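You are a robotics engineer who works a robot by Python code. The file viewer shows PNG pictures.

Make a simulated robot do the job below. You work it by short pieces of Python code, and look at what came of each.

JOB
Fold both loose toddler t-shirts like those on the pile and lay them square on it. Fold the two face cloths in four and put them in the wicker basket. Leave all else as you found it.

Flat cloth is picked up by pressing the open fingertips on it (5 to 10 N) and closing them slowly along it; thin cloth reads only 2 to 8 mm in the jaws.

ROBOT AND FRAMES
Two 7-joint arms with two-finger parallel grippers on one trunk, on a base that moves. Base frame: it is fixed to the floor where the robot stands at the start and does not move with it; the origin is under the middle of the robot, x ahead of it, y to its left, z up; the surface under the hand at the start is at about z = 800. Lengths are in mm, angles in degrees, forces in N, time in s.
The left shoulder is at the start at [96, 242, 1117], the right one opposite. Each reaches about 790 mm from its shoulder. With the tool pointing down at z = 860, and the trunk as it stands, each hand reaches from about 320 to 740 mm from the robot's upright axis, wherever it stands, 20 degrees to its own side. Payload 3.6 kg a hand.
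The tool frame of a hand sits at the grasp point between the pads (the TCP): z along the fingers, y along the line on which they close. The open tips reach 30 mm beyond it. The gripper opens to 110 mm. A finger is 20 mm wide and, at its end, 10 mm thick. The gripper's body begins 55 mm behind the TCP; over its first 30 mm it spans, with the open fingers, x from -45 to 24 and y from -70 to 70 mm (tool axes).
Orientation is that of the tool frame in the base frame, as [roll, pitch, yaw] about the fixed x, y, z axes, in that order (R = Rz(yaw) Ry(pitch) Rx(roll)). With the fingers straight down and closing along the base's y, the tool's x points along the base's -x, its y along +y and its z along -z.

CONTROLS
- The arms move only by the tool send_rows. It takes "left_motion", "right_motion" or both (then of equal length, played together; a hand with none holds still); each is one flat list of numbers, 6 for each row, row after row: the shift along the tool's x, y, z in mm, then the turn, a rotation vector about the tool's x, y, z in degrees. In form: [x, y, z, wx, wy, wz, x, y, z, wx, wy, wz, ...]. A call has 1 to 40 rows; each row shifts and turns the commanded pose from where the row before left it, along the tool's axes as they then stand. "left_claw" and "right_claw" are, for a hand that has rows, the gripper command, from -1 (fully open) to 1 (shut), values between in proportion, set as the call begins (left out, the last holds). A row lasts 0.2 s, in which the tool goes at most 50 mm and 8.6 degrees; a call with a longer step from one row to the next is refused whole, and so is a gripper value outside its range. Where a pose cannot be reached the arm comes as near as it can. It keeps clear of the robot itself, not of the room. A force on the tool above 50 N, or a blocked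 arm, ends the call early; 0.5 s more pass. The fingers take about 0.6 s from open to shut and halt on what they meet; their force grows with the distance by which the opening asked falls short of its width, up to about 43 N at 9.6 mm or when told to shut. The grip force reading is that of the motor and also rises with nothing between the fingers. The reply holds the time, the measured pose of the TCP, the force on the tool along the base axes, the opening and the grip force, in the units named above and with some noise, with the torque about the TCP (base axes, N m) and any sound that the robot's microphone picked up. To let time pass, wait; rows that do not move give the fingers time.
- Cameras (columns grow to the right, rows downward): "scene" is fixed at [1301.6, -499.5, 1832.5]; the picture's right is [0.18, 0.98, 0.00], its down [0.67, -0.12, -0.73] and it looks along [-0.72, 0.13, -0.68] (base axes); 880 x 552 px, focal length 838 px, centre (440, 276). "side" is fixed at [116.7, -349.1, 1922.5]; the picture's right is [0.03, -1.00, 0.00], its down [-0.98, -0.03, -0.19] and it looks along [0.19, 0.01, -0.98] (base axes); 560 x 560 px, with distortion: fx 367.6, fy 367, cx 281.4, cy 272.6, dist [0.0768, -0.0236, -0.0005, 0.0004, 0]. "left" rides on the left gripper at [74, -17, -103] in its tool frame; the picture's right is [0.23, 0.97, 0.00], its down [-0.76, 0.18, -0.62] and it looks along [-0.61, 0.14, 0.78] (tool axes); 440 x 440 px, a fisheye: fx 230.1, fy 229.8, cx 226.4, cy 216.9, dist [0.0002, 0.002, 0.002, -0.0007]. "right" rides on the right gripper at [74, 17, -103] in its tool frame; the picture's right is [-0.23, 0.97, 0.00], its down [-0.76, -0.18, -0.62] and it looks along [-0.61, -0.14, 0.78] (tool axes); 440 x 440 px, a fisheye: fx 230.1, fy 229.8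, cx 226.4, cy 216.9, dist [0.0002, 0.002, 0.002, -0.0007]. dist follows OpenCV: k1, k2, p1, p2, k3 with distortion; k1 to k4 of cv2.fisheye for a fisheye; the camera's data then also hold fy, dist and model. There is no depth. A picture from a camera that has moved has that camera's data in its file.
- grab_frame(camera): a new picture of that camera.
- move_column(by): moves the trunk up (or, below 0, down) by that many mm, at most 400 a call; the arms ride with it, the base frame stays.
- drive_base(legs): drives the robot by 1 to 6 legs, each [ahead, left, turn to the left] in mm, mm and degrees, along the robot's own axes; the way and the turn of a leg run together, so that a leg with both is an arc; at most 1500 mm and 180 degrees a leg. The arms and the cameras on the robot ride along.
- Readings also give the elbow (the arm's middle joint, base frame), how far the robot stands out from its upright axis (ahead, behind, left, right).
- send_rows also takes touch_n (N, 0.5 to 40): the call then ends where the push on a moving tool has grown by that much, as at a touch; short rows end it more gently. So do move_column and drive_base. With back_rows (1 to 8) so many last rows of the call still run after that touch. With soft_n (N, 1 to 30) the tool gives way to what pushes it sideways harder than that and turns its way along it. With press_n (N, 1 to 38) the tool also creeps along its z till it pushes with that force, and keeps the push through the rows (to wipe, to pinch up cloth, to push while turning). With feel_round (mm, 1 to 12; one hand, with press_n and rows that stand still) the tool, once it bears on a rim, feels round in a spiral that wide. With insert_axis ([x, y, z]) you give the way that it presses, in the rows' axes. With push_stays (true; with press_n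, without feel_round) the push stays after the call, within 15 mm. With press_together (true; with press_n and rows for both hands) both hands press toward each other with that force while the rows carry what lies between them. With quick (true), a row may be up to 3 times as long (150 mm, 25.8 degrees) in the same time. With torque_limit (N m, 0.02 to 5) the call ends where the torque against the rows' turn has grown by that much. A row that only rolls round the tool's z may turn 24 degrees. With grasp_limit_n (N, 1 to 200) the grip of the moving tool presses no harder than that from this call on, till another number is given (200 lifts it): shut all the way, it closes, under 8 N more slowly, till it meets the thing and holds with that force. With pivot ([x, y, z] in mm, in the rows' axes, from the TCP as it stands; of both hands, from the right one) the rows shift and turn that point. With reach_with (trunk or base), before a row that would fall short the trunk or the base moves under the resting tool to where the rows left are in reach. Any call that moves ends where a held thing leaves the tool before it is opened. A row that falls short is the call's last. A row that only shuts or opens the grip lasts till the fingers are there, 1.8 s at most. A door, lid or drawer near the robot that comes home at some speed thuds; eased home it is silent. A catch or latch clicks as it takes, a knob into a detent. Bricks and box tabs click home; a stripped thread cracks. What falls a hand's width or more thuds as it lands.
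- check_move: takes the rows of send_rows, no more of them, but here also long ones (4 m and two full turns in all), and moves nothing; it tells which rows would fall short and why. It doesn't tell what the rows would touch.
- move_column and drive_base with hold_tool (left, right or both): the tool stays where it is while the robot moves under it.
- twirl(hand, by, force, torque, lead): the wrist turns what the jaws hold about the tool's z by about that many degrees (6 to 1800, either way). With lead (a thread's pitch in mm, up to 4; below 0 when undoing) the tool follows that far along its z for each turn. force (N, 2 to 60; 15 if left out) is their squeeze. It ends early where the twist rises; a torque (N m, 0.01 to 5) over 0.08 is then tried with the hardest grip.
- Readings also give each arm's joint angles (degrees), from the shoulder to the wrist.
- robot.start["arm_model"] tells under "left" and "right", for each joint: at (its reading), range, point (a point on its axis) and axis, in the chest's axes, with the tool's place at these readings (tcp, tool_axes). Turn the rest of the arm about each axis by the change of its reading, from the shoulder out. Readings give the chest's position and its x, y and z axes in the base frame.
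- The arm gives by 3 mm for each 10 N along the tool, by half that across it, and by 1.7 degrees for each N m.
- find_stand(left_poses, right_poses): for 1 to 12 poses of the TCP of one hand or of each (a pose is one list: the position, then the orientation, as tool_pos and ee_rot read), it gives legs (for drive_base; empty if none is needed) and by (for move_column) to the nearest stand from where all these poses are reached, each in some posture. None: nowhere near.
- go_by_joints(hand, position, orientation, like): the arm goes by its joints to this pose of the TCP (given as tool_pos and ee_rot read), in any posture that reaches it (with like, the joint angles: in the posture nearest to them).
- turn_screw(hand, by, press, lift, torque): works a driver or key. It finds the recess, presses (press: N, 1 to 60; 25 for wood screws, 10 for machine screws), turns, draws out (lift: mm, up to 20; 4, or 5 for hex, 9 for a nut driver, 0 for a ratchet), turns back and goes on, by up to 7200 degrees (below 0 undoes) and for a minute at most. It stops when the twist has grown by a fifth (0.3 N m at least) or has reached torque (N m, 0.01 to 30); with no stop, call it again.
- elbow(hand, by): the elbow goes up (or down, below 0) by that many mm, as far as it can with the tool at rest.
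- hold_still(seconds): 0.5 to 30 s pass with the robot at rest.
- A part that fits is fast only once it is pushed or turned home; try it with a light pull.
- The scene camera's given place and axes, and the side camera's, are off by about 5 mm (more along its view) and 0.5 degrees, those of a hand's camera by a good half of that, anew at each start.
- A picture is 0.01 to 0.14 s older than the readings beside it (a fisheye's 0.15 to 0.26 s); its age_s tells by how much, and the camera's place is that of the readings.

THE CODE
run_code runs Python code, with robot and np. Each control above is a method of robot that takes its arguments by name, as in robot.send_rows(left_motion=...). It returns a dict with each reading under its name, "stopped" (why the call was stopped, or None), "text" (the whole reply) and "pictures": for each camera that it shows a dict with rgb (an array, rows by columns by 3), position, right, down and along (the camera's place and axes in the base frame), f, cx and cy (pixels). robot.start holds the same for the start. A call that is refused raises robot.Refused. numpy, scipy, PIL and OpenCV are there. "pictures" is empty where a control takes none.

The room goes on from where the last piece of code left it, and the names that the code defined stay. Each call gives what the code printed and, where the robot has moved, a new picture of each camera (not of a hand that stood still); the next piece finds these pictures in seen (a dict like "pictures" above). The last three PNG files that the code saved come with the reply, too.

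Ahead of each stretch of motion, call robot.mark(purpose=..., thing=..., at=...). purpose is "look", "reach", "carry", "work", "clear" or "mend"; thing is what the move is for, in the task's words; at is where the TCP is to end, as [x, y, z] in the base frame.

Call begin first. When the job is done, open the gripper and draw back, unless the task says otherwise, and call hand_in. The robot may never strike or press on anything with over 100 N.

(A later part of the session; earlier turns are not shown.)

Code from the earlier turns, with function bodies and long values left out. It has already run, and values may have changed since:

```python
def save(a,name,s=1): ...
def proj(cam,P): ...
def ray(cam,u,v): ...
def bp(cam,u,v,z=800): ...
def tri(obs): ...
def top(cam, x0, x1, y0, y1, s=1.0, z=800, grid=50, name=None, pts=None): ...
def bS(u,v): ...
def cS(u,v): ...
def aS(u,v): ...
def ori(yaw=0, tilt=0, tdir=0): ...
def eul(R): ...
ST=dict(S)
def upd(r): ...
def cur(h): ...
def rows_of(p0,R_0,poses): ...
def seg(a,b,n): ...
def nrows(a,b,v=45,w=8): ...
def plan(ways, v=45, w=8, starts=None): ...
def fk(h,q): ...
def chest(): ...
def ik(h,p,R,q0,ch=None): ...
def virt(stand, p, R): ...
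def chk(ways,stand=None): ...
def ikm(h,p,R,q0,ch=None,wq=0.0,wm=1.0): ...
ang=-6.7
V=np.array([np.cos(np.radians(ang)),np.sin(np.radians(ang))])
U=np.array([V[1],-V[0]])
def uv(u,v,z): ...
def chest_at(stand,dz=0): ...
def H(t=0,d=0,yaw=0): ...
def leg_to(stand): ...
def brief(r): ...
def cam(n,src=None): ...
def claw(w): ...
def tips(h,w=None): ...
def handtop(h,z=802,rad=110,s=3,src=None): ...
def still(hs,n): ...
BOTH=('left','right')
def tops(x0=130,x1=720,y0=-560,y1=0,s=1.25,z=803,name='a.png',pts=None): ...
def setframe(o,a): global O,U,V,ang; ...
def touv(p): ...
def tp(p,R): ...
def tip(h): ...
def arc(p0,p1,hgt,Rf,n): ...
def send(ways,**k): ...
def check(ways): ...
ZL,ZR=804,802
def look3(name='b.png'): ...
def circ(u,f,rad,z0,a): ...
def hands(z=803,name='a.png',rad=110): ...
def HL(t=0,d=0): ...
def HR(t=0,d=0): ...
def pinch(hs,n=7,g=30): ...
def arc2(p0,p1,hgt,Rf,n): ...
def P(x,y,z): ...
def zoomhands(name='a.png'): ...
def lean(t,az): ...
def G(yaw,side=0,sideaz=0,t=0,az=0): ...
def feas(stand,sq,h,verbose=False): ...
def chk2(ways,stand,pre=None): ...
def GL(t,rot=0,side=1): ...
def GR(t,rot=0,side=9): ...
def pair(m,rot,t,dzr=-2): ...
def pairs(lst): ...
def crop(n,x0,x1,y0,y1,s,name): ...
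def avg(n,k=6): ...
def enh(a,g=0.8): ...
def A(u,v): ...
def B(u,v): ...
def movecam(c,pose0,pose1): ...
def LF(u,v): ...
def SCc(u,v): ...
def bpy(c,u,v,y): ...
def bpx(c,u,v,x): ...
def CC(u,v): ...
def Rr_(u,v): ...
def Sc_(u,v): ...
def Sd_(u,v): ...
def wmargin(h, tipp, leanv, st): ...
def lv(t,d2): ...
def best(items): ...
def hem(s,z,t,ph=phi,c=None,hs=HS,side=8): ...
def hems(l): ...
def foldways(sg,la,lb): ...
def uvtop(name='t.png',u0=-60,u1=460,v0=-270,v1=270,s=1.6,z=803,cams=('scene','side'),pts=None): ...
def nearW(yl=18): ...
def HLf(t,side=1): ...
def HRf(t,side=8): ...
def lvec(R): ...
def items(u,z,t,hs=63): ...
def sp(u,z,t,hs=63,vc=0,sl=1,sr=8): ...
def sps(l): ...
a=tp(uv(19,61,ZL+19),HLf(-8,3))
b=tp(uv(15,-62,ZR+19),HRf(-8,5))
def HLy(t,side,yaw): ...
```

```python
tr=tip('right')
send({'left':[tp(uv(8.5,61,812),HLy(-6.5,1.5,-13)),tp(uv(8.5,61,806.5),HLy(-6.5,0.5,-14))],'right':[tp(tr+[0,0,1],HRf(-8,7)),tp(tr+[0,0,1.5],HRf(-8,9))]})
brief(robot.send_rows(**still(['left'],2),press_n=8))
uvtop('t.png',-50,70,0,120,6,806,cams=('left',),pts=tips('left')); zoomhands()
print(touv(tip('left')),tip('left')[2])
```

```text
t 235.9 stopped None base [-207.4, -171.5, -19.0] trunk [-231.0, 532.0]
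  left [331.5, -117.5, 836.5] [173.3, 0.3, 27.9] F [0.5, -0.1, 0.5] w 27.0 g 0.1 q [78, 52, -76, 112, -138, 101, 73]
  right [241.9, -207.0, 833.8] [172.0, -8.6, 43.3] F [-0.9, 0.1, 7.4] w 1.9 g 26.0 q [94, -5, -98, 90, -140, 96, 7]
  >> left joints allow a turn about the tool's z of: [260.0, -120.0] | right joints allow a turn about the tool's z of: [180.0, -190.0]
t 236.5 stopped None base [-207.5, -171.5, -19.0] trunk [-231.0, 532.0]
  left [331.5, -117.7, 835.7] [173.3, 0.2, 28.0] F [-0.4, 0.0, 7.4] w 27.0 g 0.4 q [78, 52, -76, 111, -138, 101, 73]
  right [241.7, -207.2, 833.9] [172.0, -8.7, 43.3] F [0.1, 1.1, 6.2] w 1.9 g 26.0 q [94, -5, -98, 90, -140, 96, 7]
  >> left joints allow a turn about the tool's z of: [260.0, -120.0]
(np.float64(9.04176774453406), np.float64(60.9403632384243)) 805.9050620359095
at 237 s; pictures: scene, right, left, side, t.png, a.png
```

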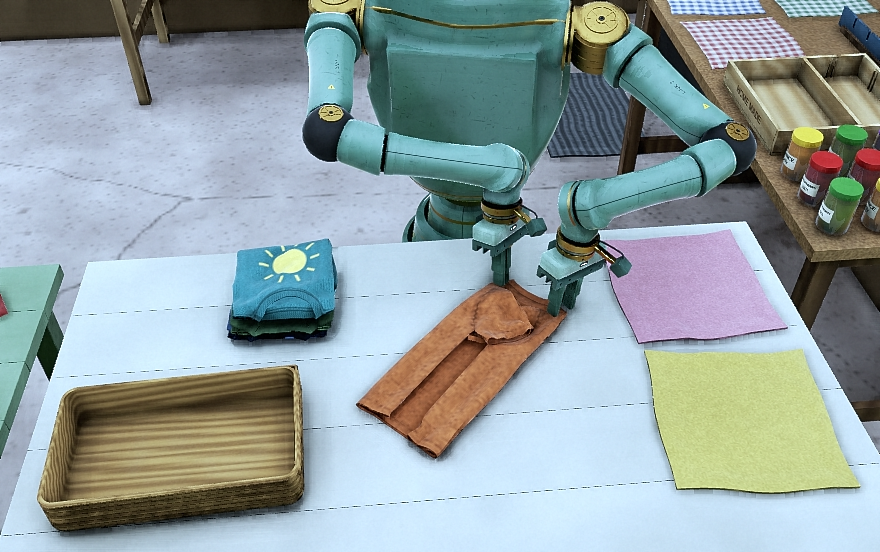

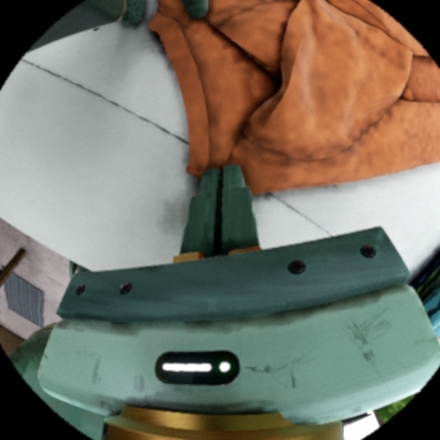

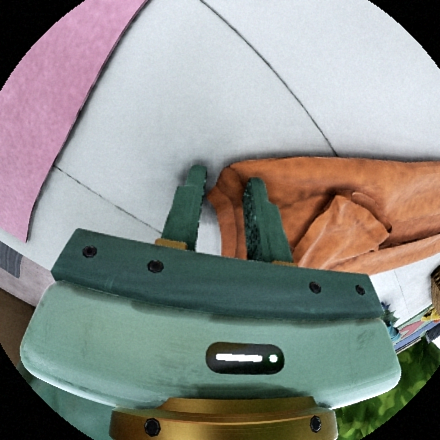

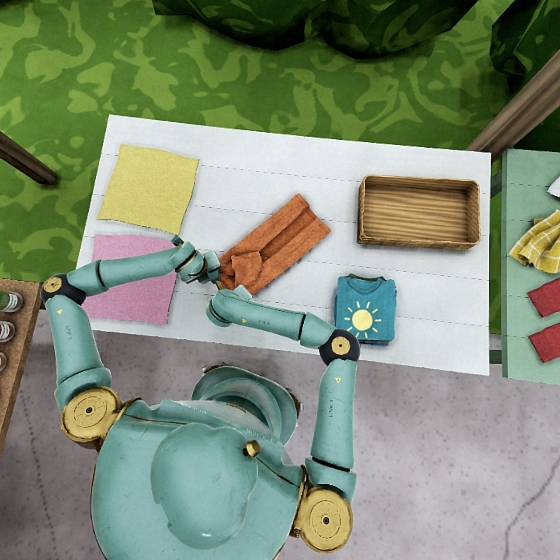

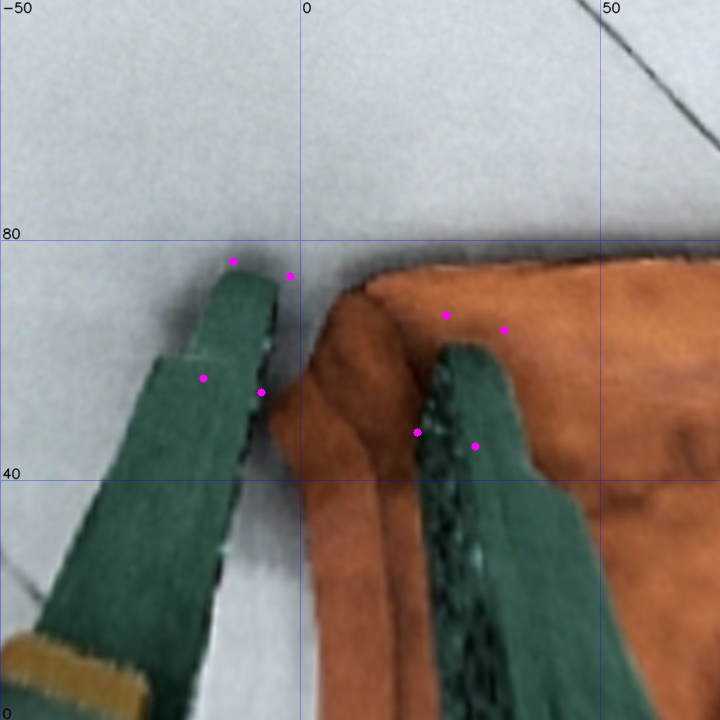

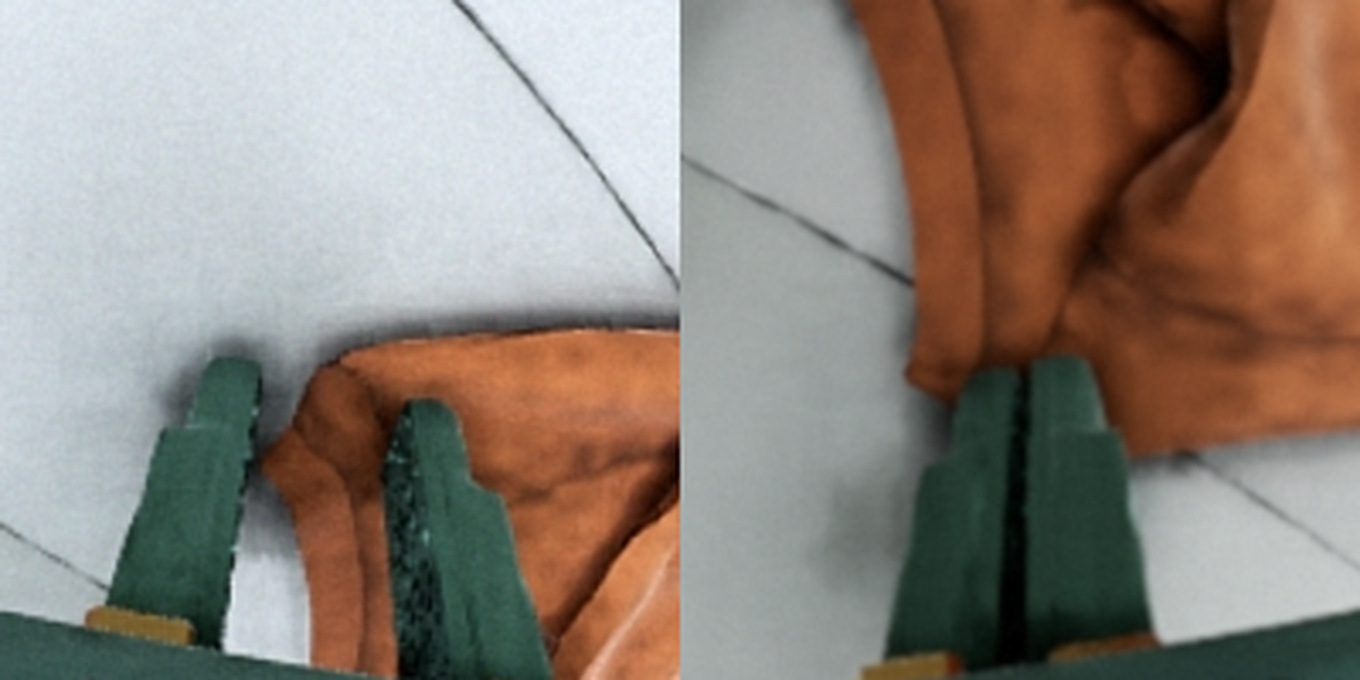

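```python
brief(robot.send_rows(**still(['left'],5),press_n=7,grasp_limit_n=30,left_claw=1))
zoomhands(); uvtop()
print(touv(tip('left')),tip('left')[2],touv(tip('right')),tip('right')[2])
```

```text
t 238.5 stopped None base [-207.4, -171.5, -19.0] trunk [-231.0, 532.0]
  left [331.2, -118.9, 835.8] [173.3, -0.1, 27.8] F [0.2, -1.4, 7.4] w 1.9 g 26.7 q [78, 52, -76, 112, -139, 101, 73]
  right [241.8, -207.2, 833.9] [172.1, -8.7, 43.2] F [0.0, 1.1, 6.4] w 1.9 g 25.8 q [94, -5, -98, 90, -140, 96, 7]
  >> left joints allow a turn about the tool's z of: [260.0, -120.0]
(np.float64(9.76464479687423), np.float64(60.05141306383999)) 806.0049258943959 (np.float64(15.767042214815108), np.float64(-60.1033336433146)) 804.5266235228834
at 239 s; pictures: scene, left, side, a.png, t.png
```

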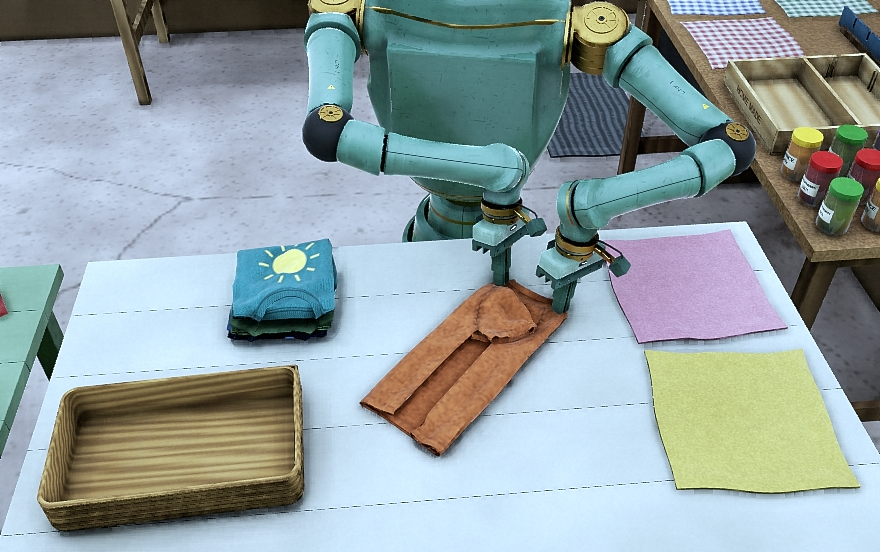

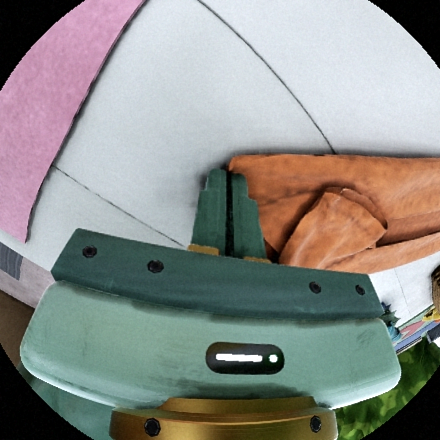

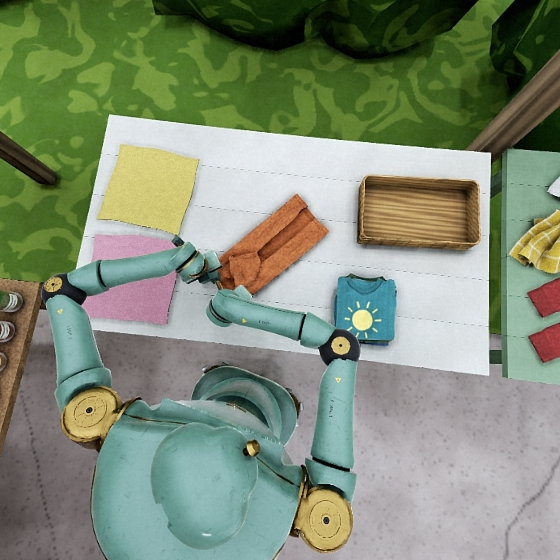

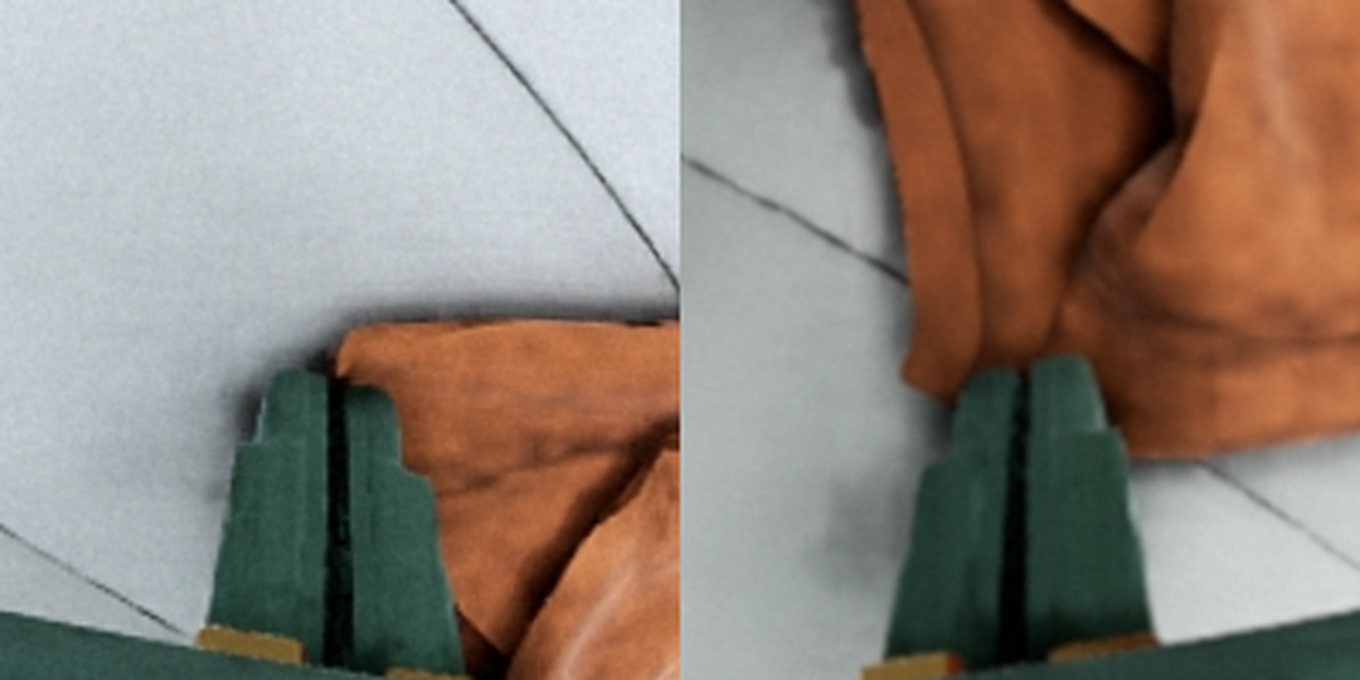

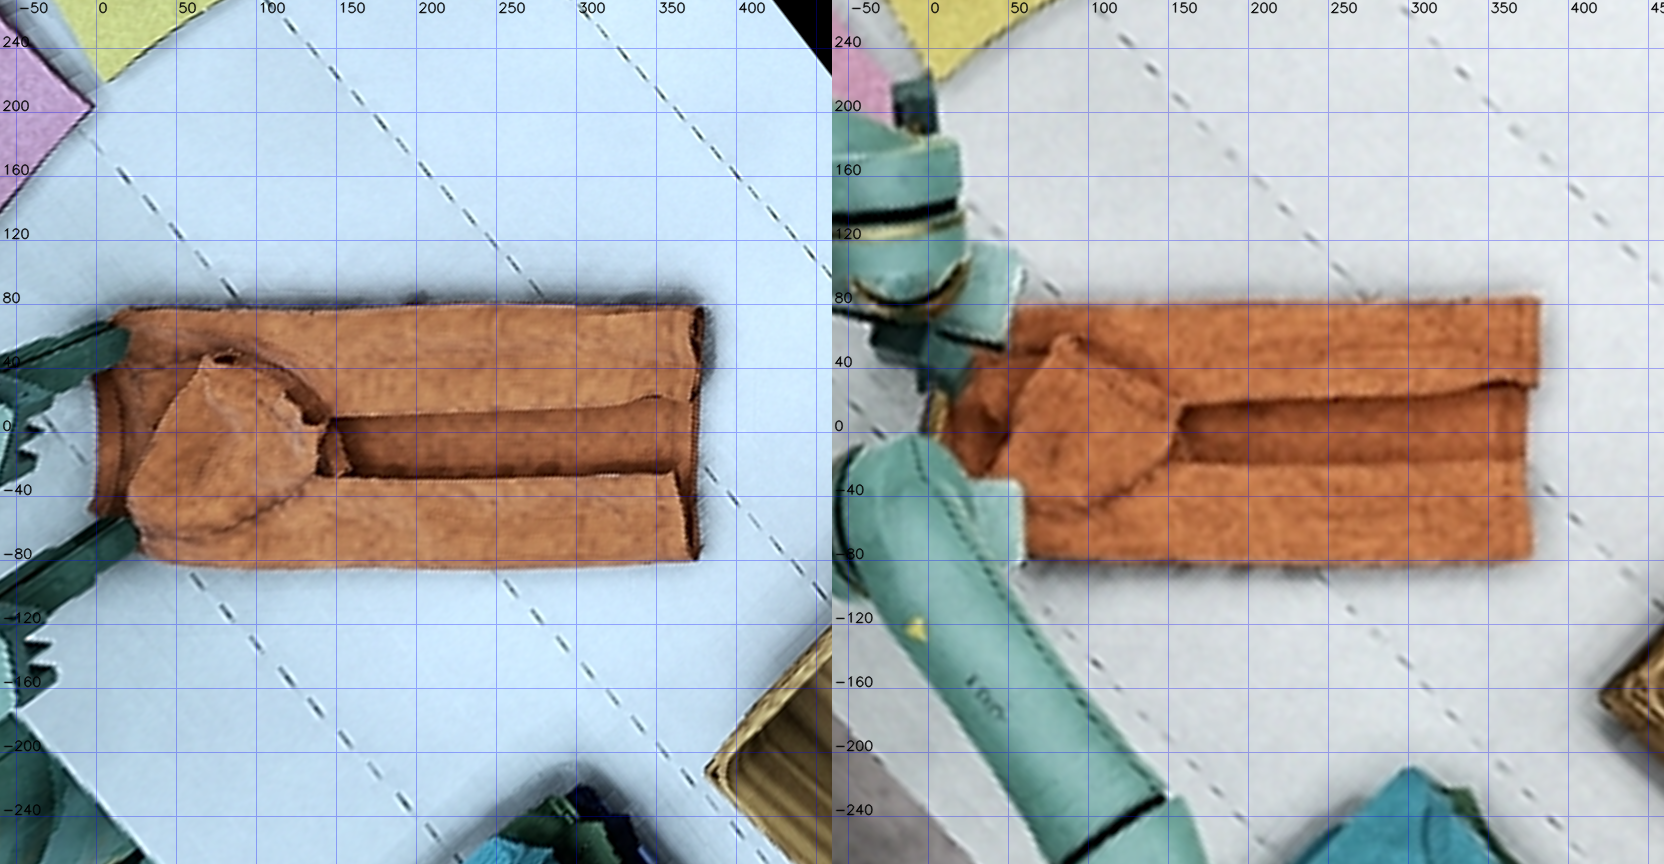

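```python
def sp2(u,z,t,yl=0,vc=0): return tp(uv(u,vc+61,z),lean(t,ang-90)*G(180+ang+yl,1.5,ang)),tp(uv(u+1,vc-60,z-2),HRf(t,8))
def sps2(l): pp=[sp2(*a) for a in l]; return {'left':[a for a,b in pp],'right':[b for a,b in pp]}
W=sps2([(8,816,-7,-13),(-2,832,-6,-11),(-16,853,-3,-8),(-29,876,2,-6),(-39,900,9,-4),(-43,922,16,-3)])
c=check(W); print(c)
if c.startswith('every'):
    robot.mark(purpose='work',thing='orange t-shirt (fold in half)',at=W['left'][-1][0].tolist())
    send(W); uvtop('t.png',-160,360); crop('scene',380,680,150,450,3.4,'c.png')
```

```text
every row is in reach
t 240.9 stopped None base [-207.4, -171.5, -19.0] trunk [-231.0, 532.0]
  left [305.4, -87.3, 947.7] [-163.6, 2.7, 39.9] F [-0.8, -1.0, -0.6] w 1.9 g 27.0 q [101, 49, -85, 106, -132, 137, 66]
  right [211.3, -173.8, 946.4] [-164.2, -7.7, 40.0] F [-0.2, 0.8, -0.5] w 1.9 g 25.9 q [96, -3, -81, 90, -119, 102, 0]
  >> left joints allow a turn about the tool's z of: [250.0, -120.0] | right joints allow a turn about the tool's z of: [190.0, -170.0]
at 241 s; pictures: scene, right, left, side, t.png, c.png
```

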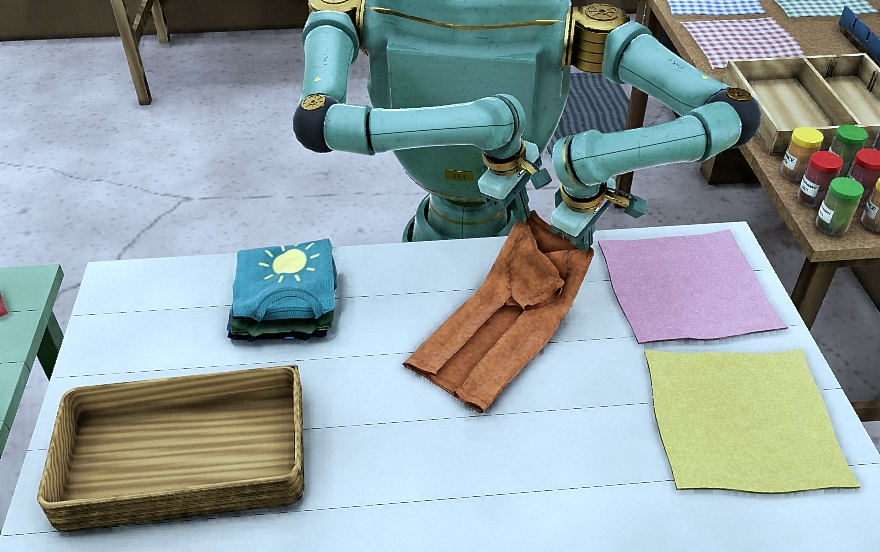

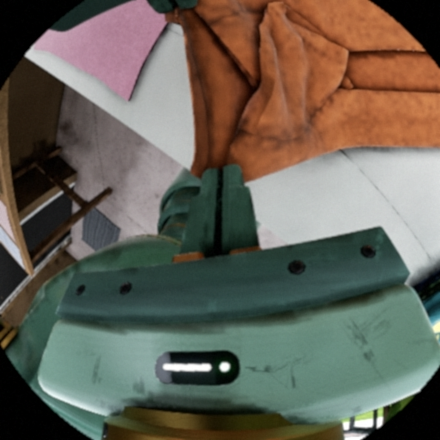

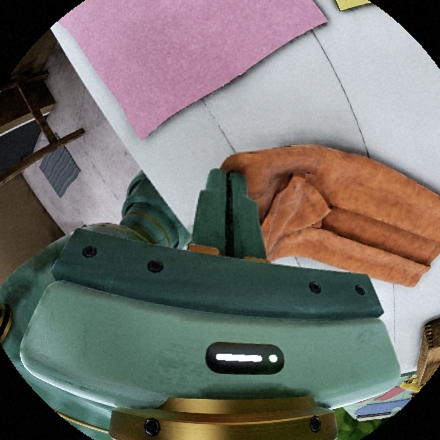

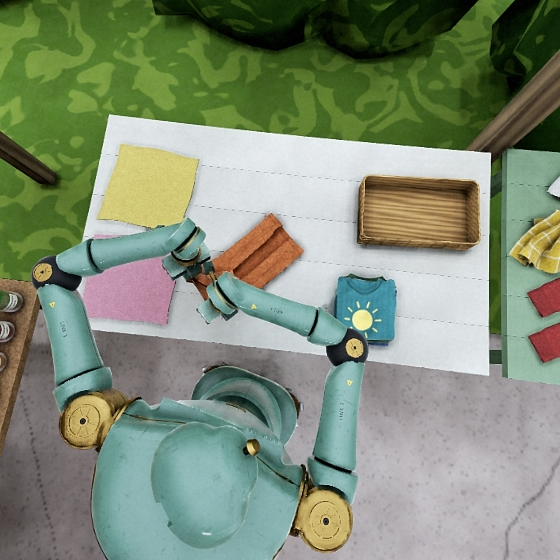

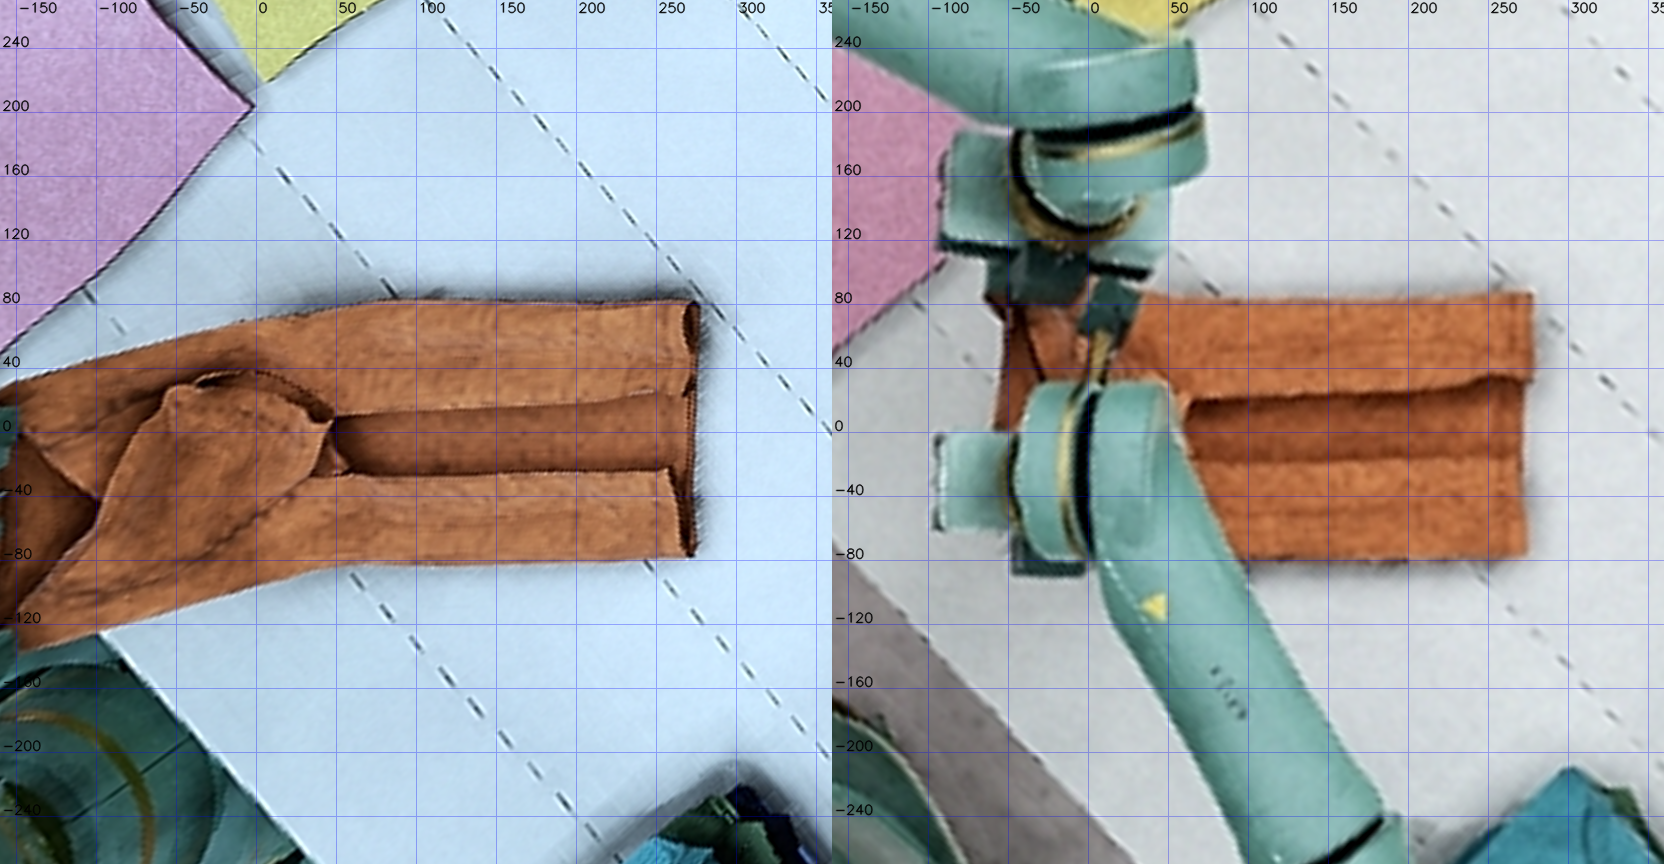

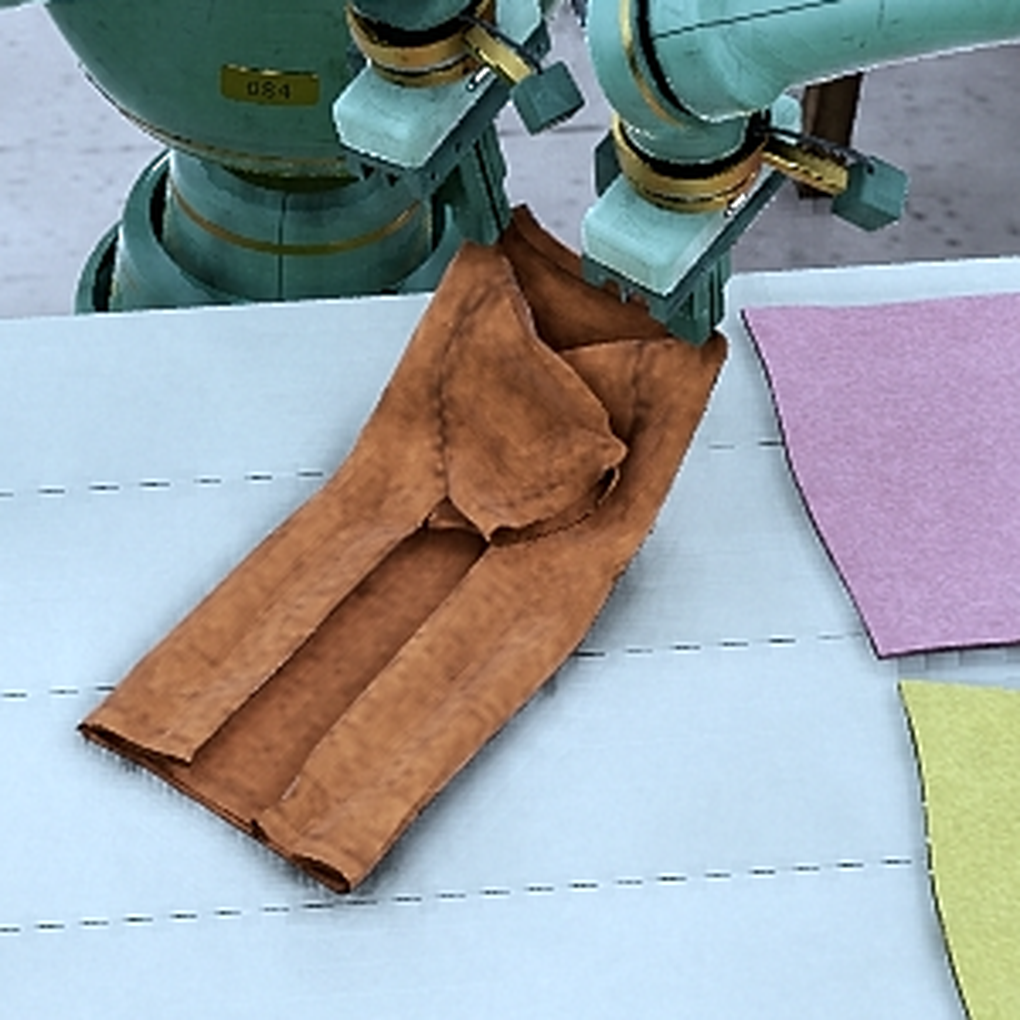

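```python
x,y,hd=ST['robot x, y, heading']
S2=(x+205*U[0]+2*V[0],y+205*U[1]+2*V[1],hd)
endl=[(186,922,19,-3,2),(207,915,23,-3,2.5),(226,896,28,-3,2.5),(242,870,32,-3,2.5),(252,846,35,-3,2.5)]
c=chk(sps2(endl),S2); print(c)
if c.startswith('every'):
    robot.mark(purpose='work',thing='orange t-shirt (fold in half)',at=sp2(*endl[-1])[0][0].tolist())
    brief(robot.drive_base(legs=[leg_to(S2)]))
    uvtop('a.png',-60,360,-160,160,2); crop('scene',330,630,180,450,3.4,'c.png')
    print(touv(tip('left')),tip('left')[2],touv(tip('right')),tip('right')[2])
```

```text
every row is in reach
t 244.0 stopped None base [-67.7, -321.4, -19.4] trunk [-231.0, 532.0]
  left [443.2, -235.7, 947.5] [-163.6, 2.7, 39.9] F [-0.3, -0.5, -0.2] w 1.9 g 26.6 q [101, 49, -85, 106, -132, 137, 66]
  right [348.6, -321.9, 945.6] [-164.1, -7.7, 40.1] F [-0.2, 1.2, 0.0] w 1.9 g 26.1 q [96, -3, -81, 90, -119, 102, 0]
(np.float64(159.60240931088023), np.float64(64.36996139295222)) 918.7525295176723 (np.float64(160.36122484296382), np.float64(-58.43341849969044)) 917.0079155929496
at 244 s; pictures: scene, right, left, side, a.png, c.png
```

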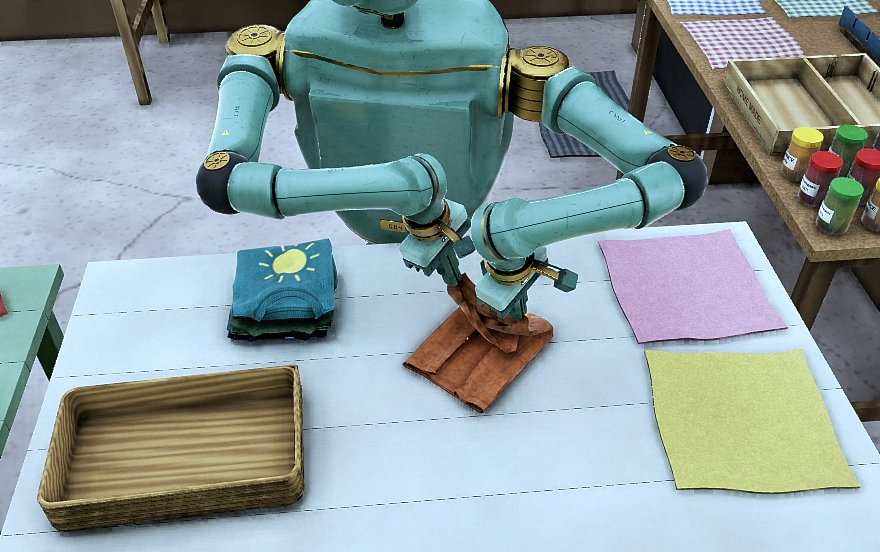

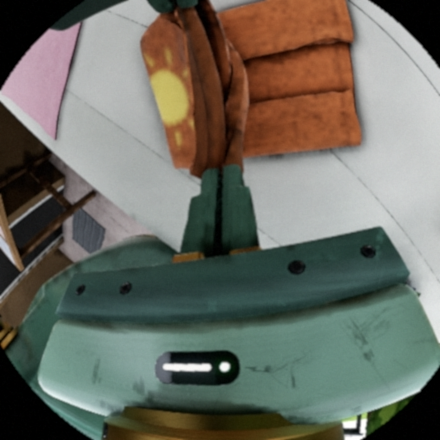

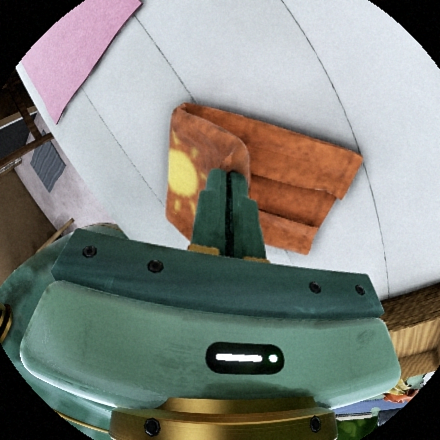

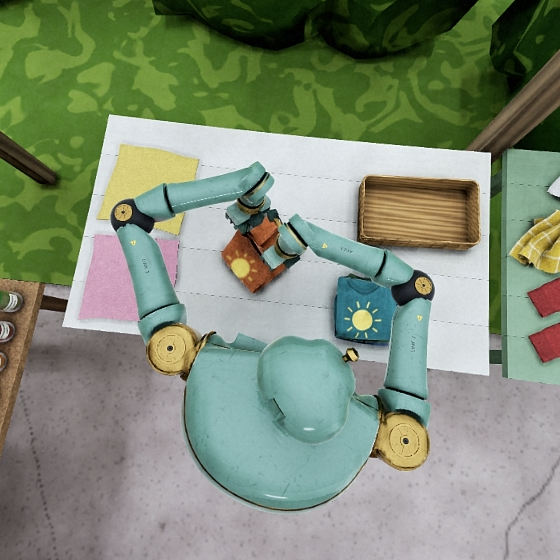

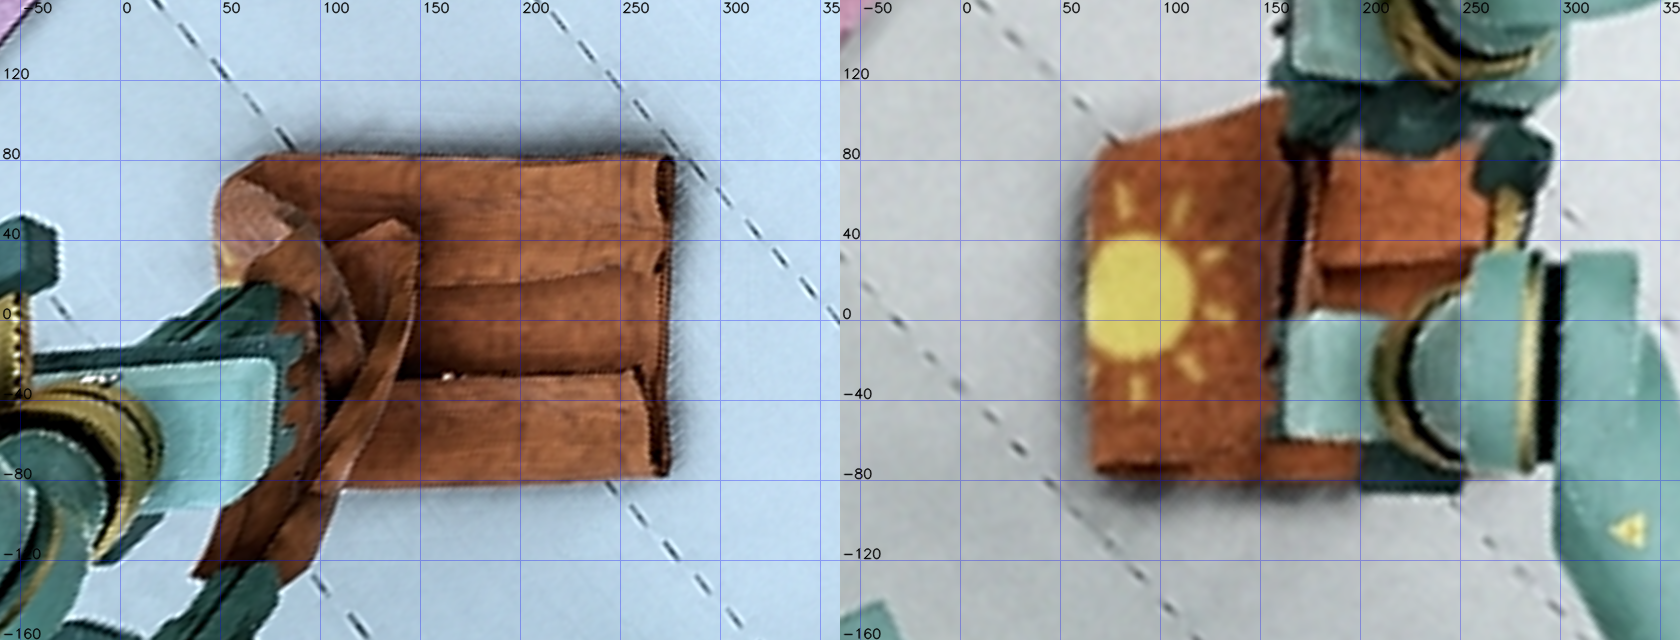

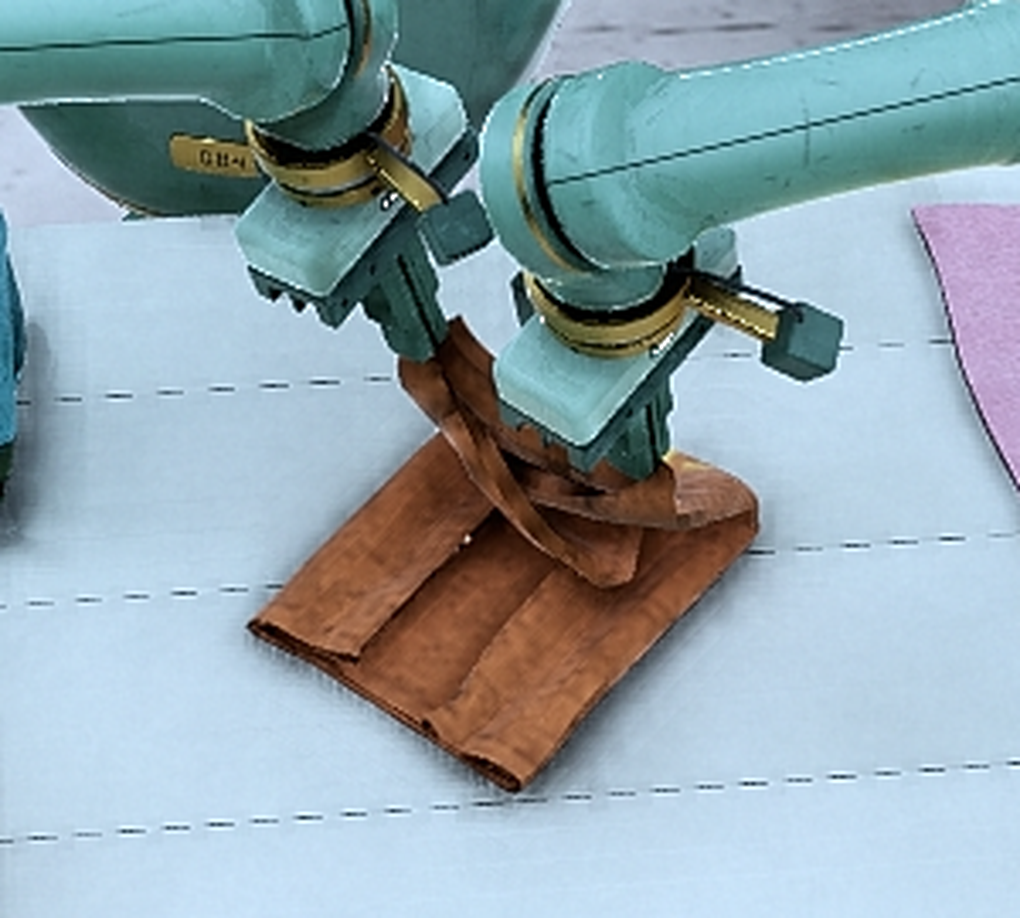

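```python
W=sps2(endl); c=check(W); print(c)
if c.startswith('every'):
    send(W); uvtop('a.png',0,360,-140,140,2.4); crop('scene',330,630,200,450,3.4,'c.png'); zoomhands('b.png')
    print(touv(tip('left')),tip('left')[2],touv(tip('right')),tip('right')[2])
```

```text
every row is in reach
t 246.4 stopped None base [-67.8, -321.3, -19.4] trunk [-231.0, 532.0]
  left [509.6, -310.9, 870.7] [-145.2, 3.0, 40.8] F [-0.5, -0.5, -0.4] w 1.9 g 26.3 q [100, 17, -105, 56, -130, 142, 43]
  right [417.6, -395.8, 870.1] [-145.0, -6.4, 37.5] F [-1.2, 0.5, -0.1] w 1.9 g 25.7 q [86, 2, -80, 64, -105, 100, -31]
  >> left joints allow a turn about the tool's z of: [220.0, -140.0] | right joints allow a turn about the tool's z of: [210.0, -140.0]
(np.float64(251.2831928783123), np.float64(63.19010559875036)) 846.0992844195617 (np.float64(252.60202719349724), np.float64(-56.982395710053254)) 845.6785893241234
at 246 s; pictures: scene, right, left, side, a.png, c.png, b.png
```

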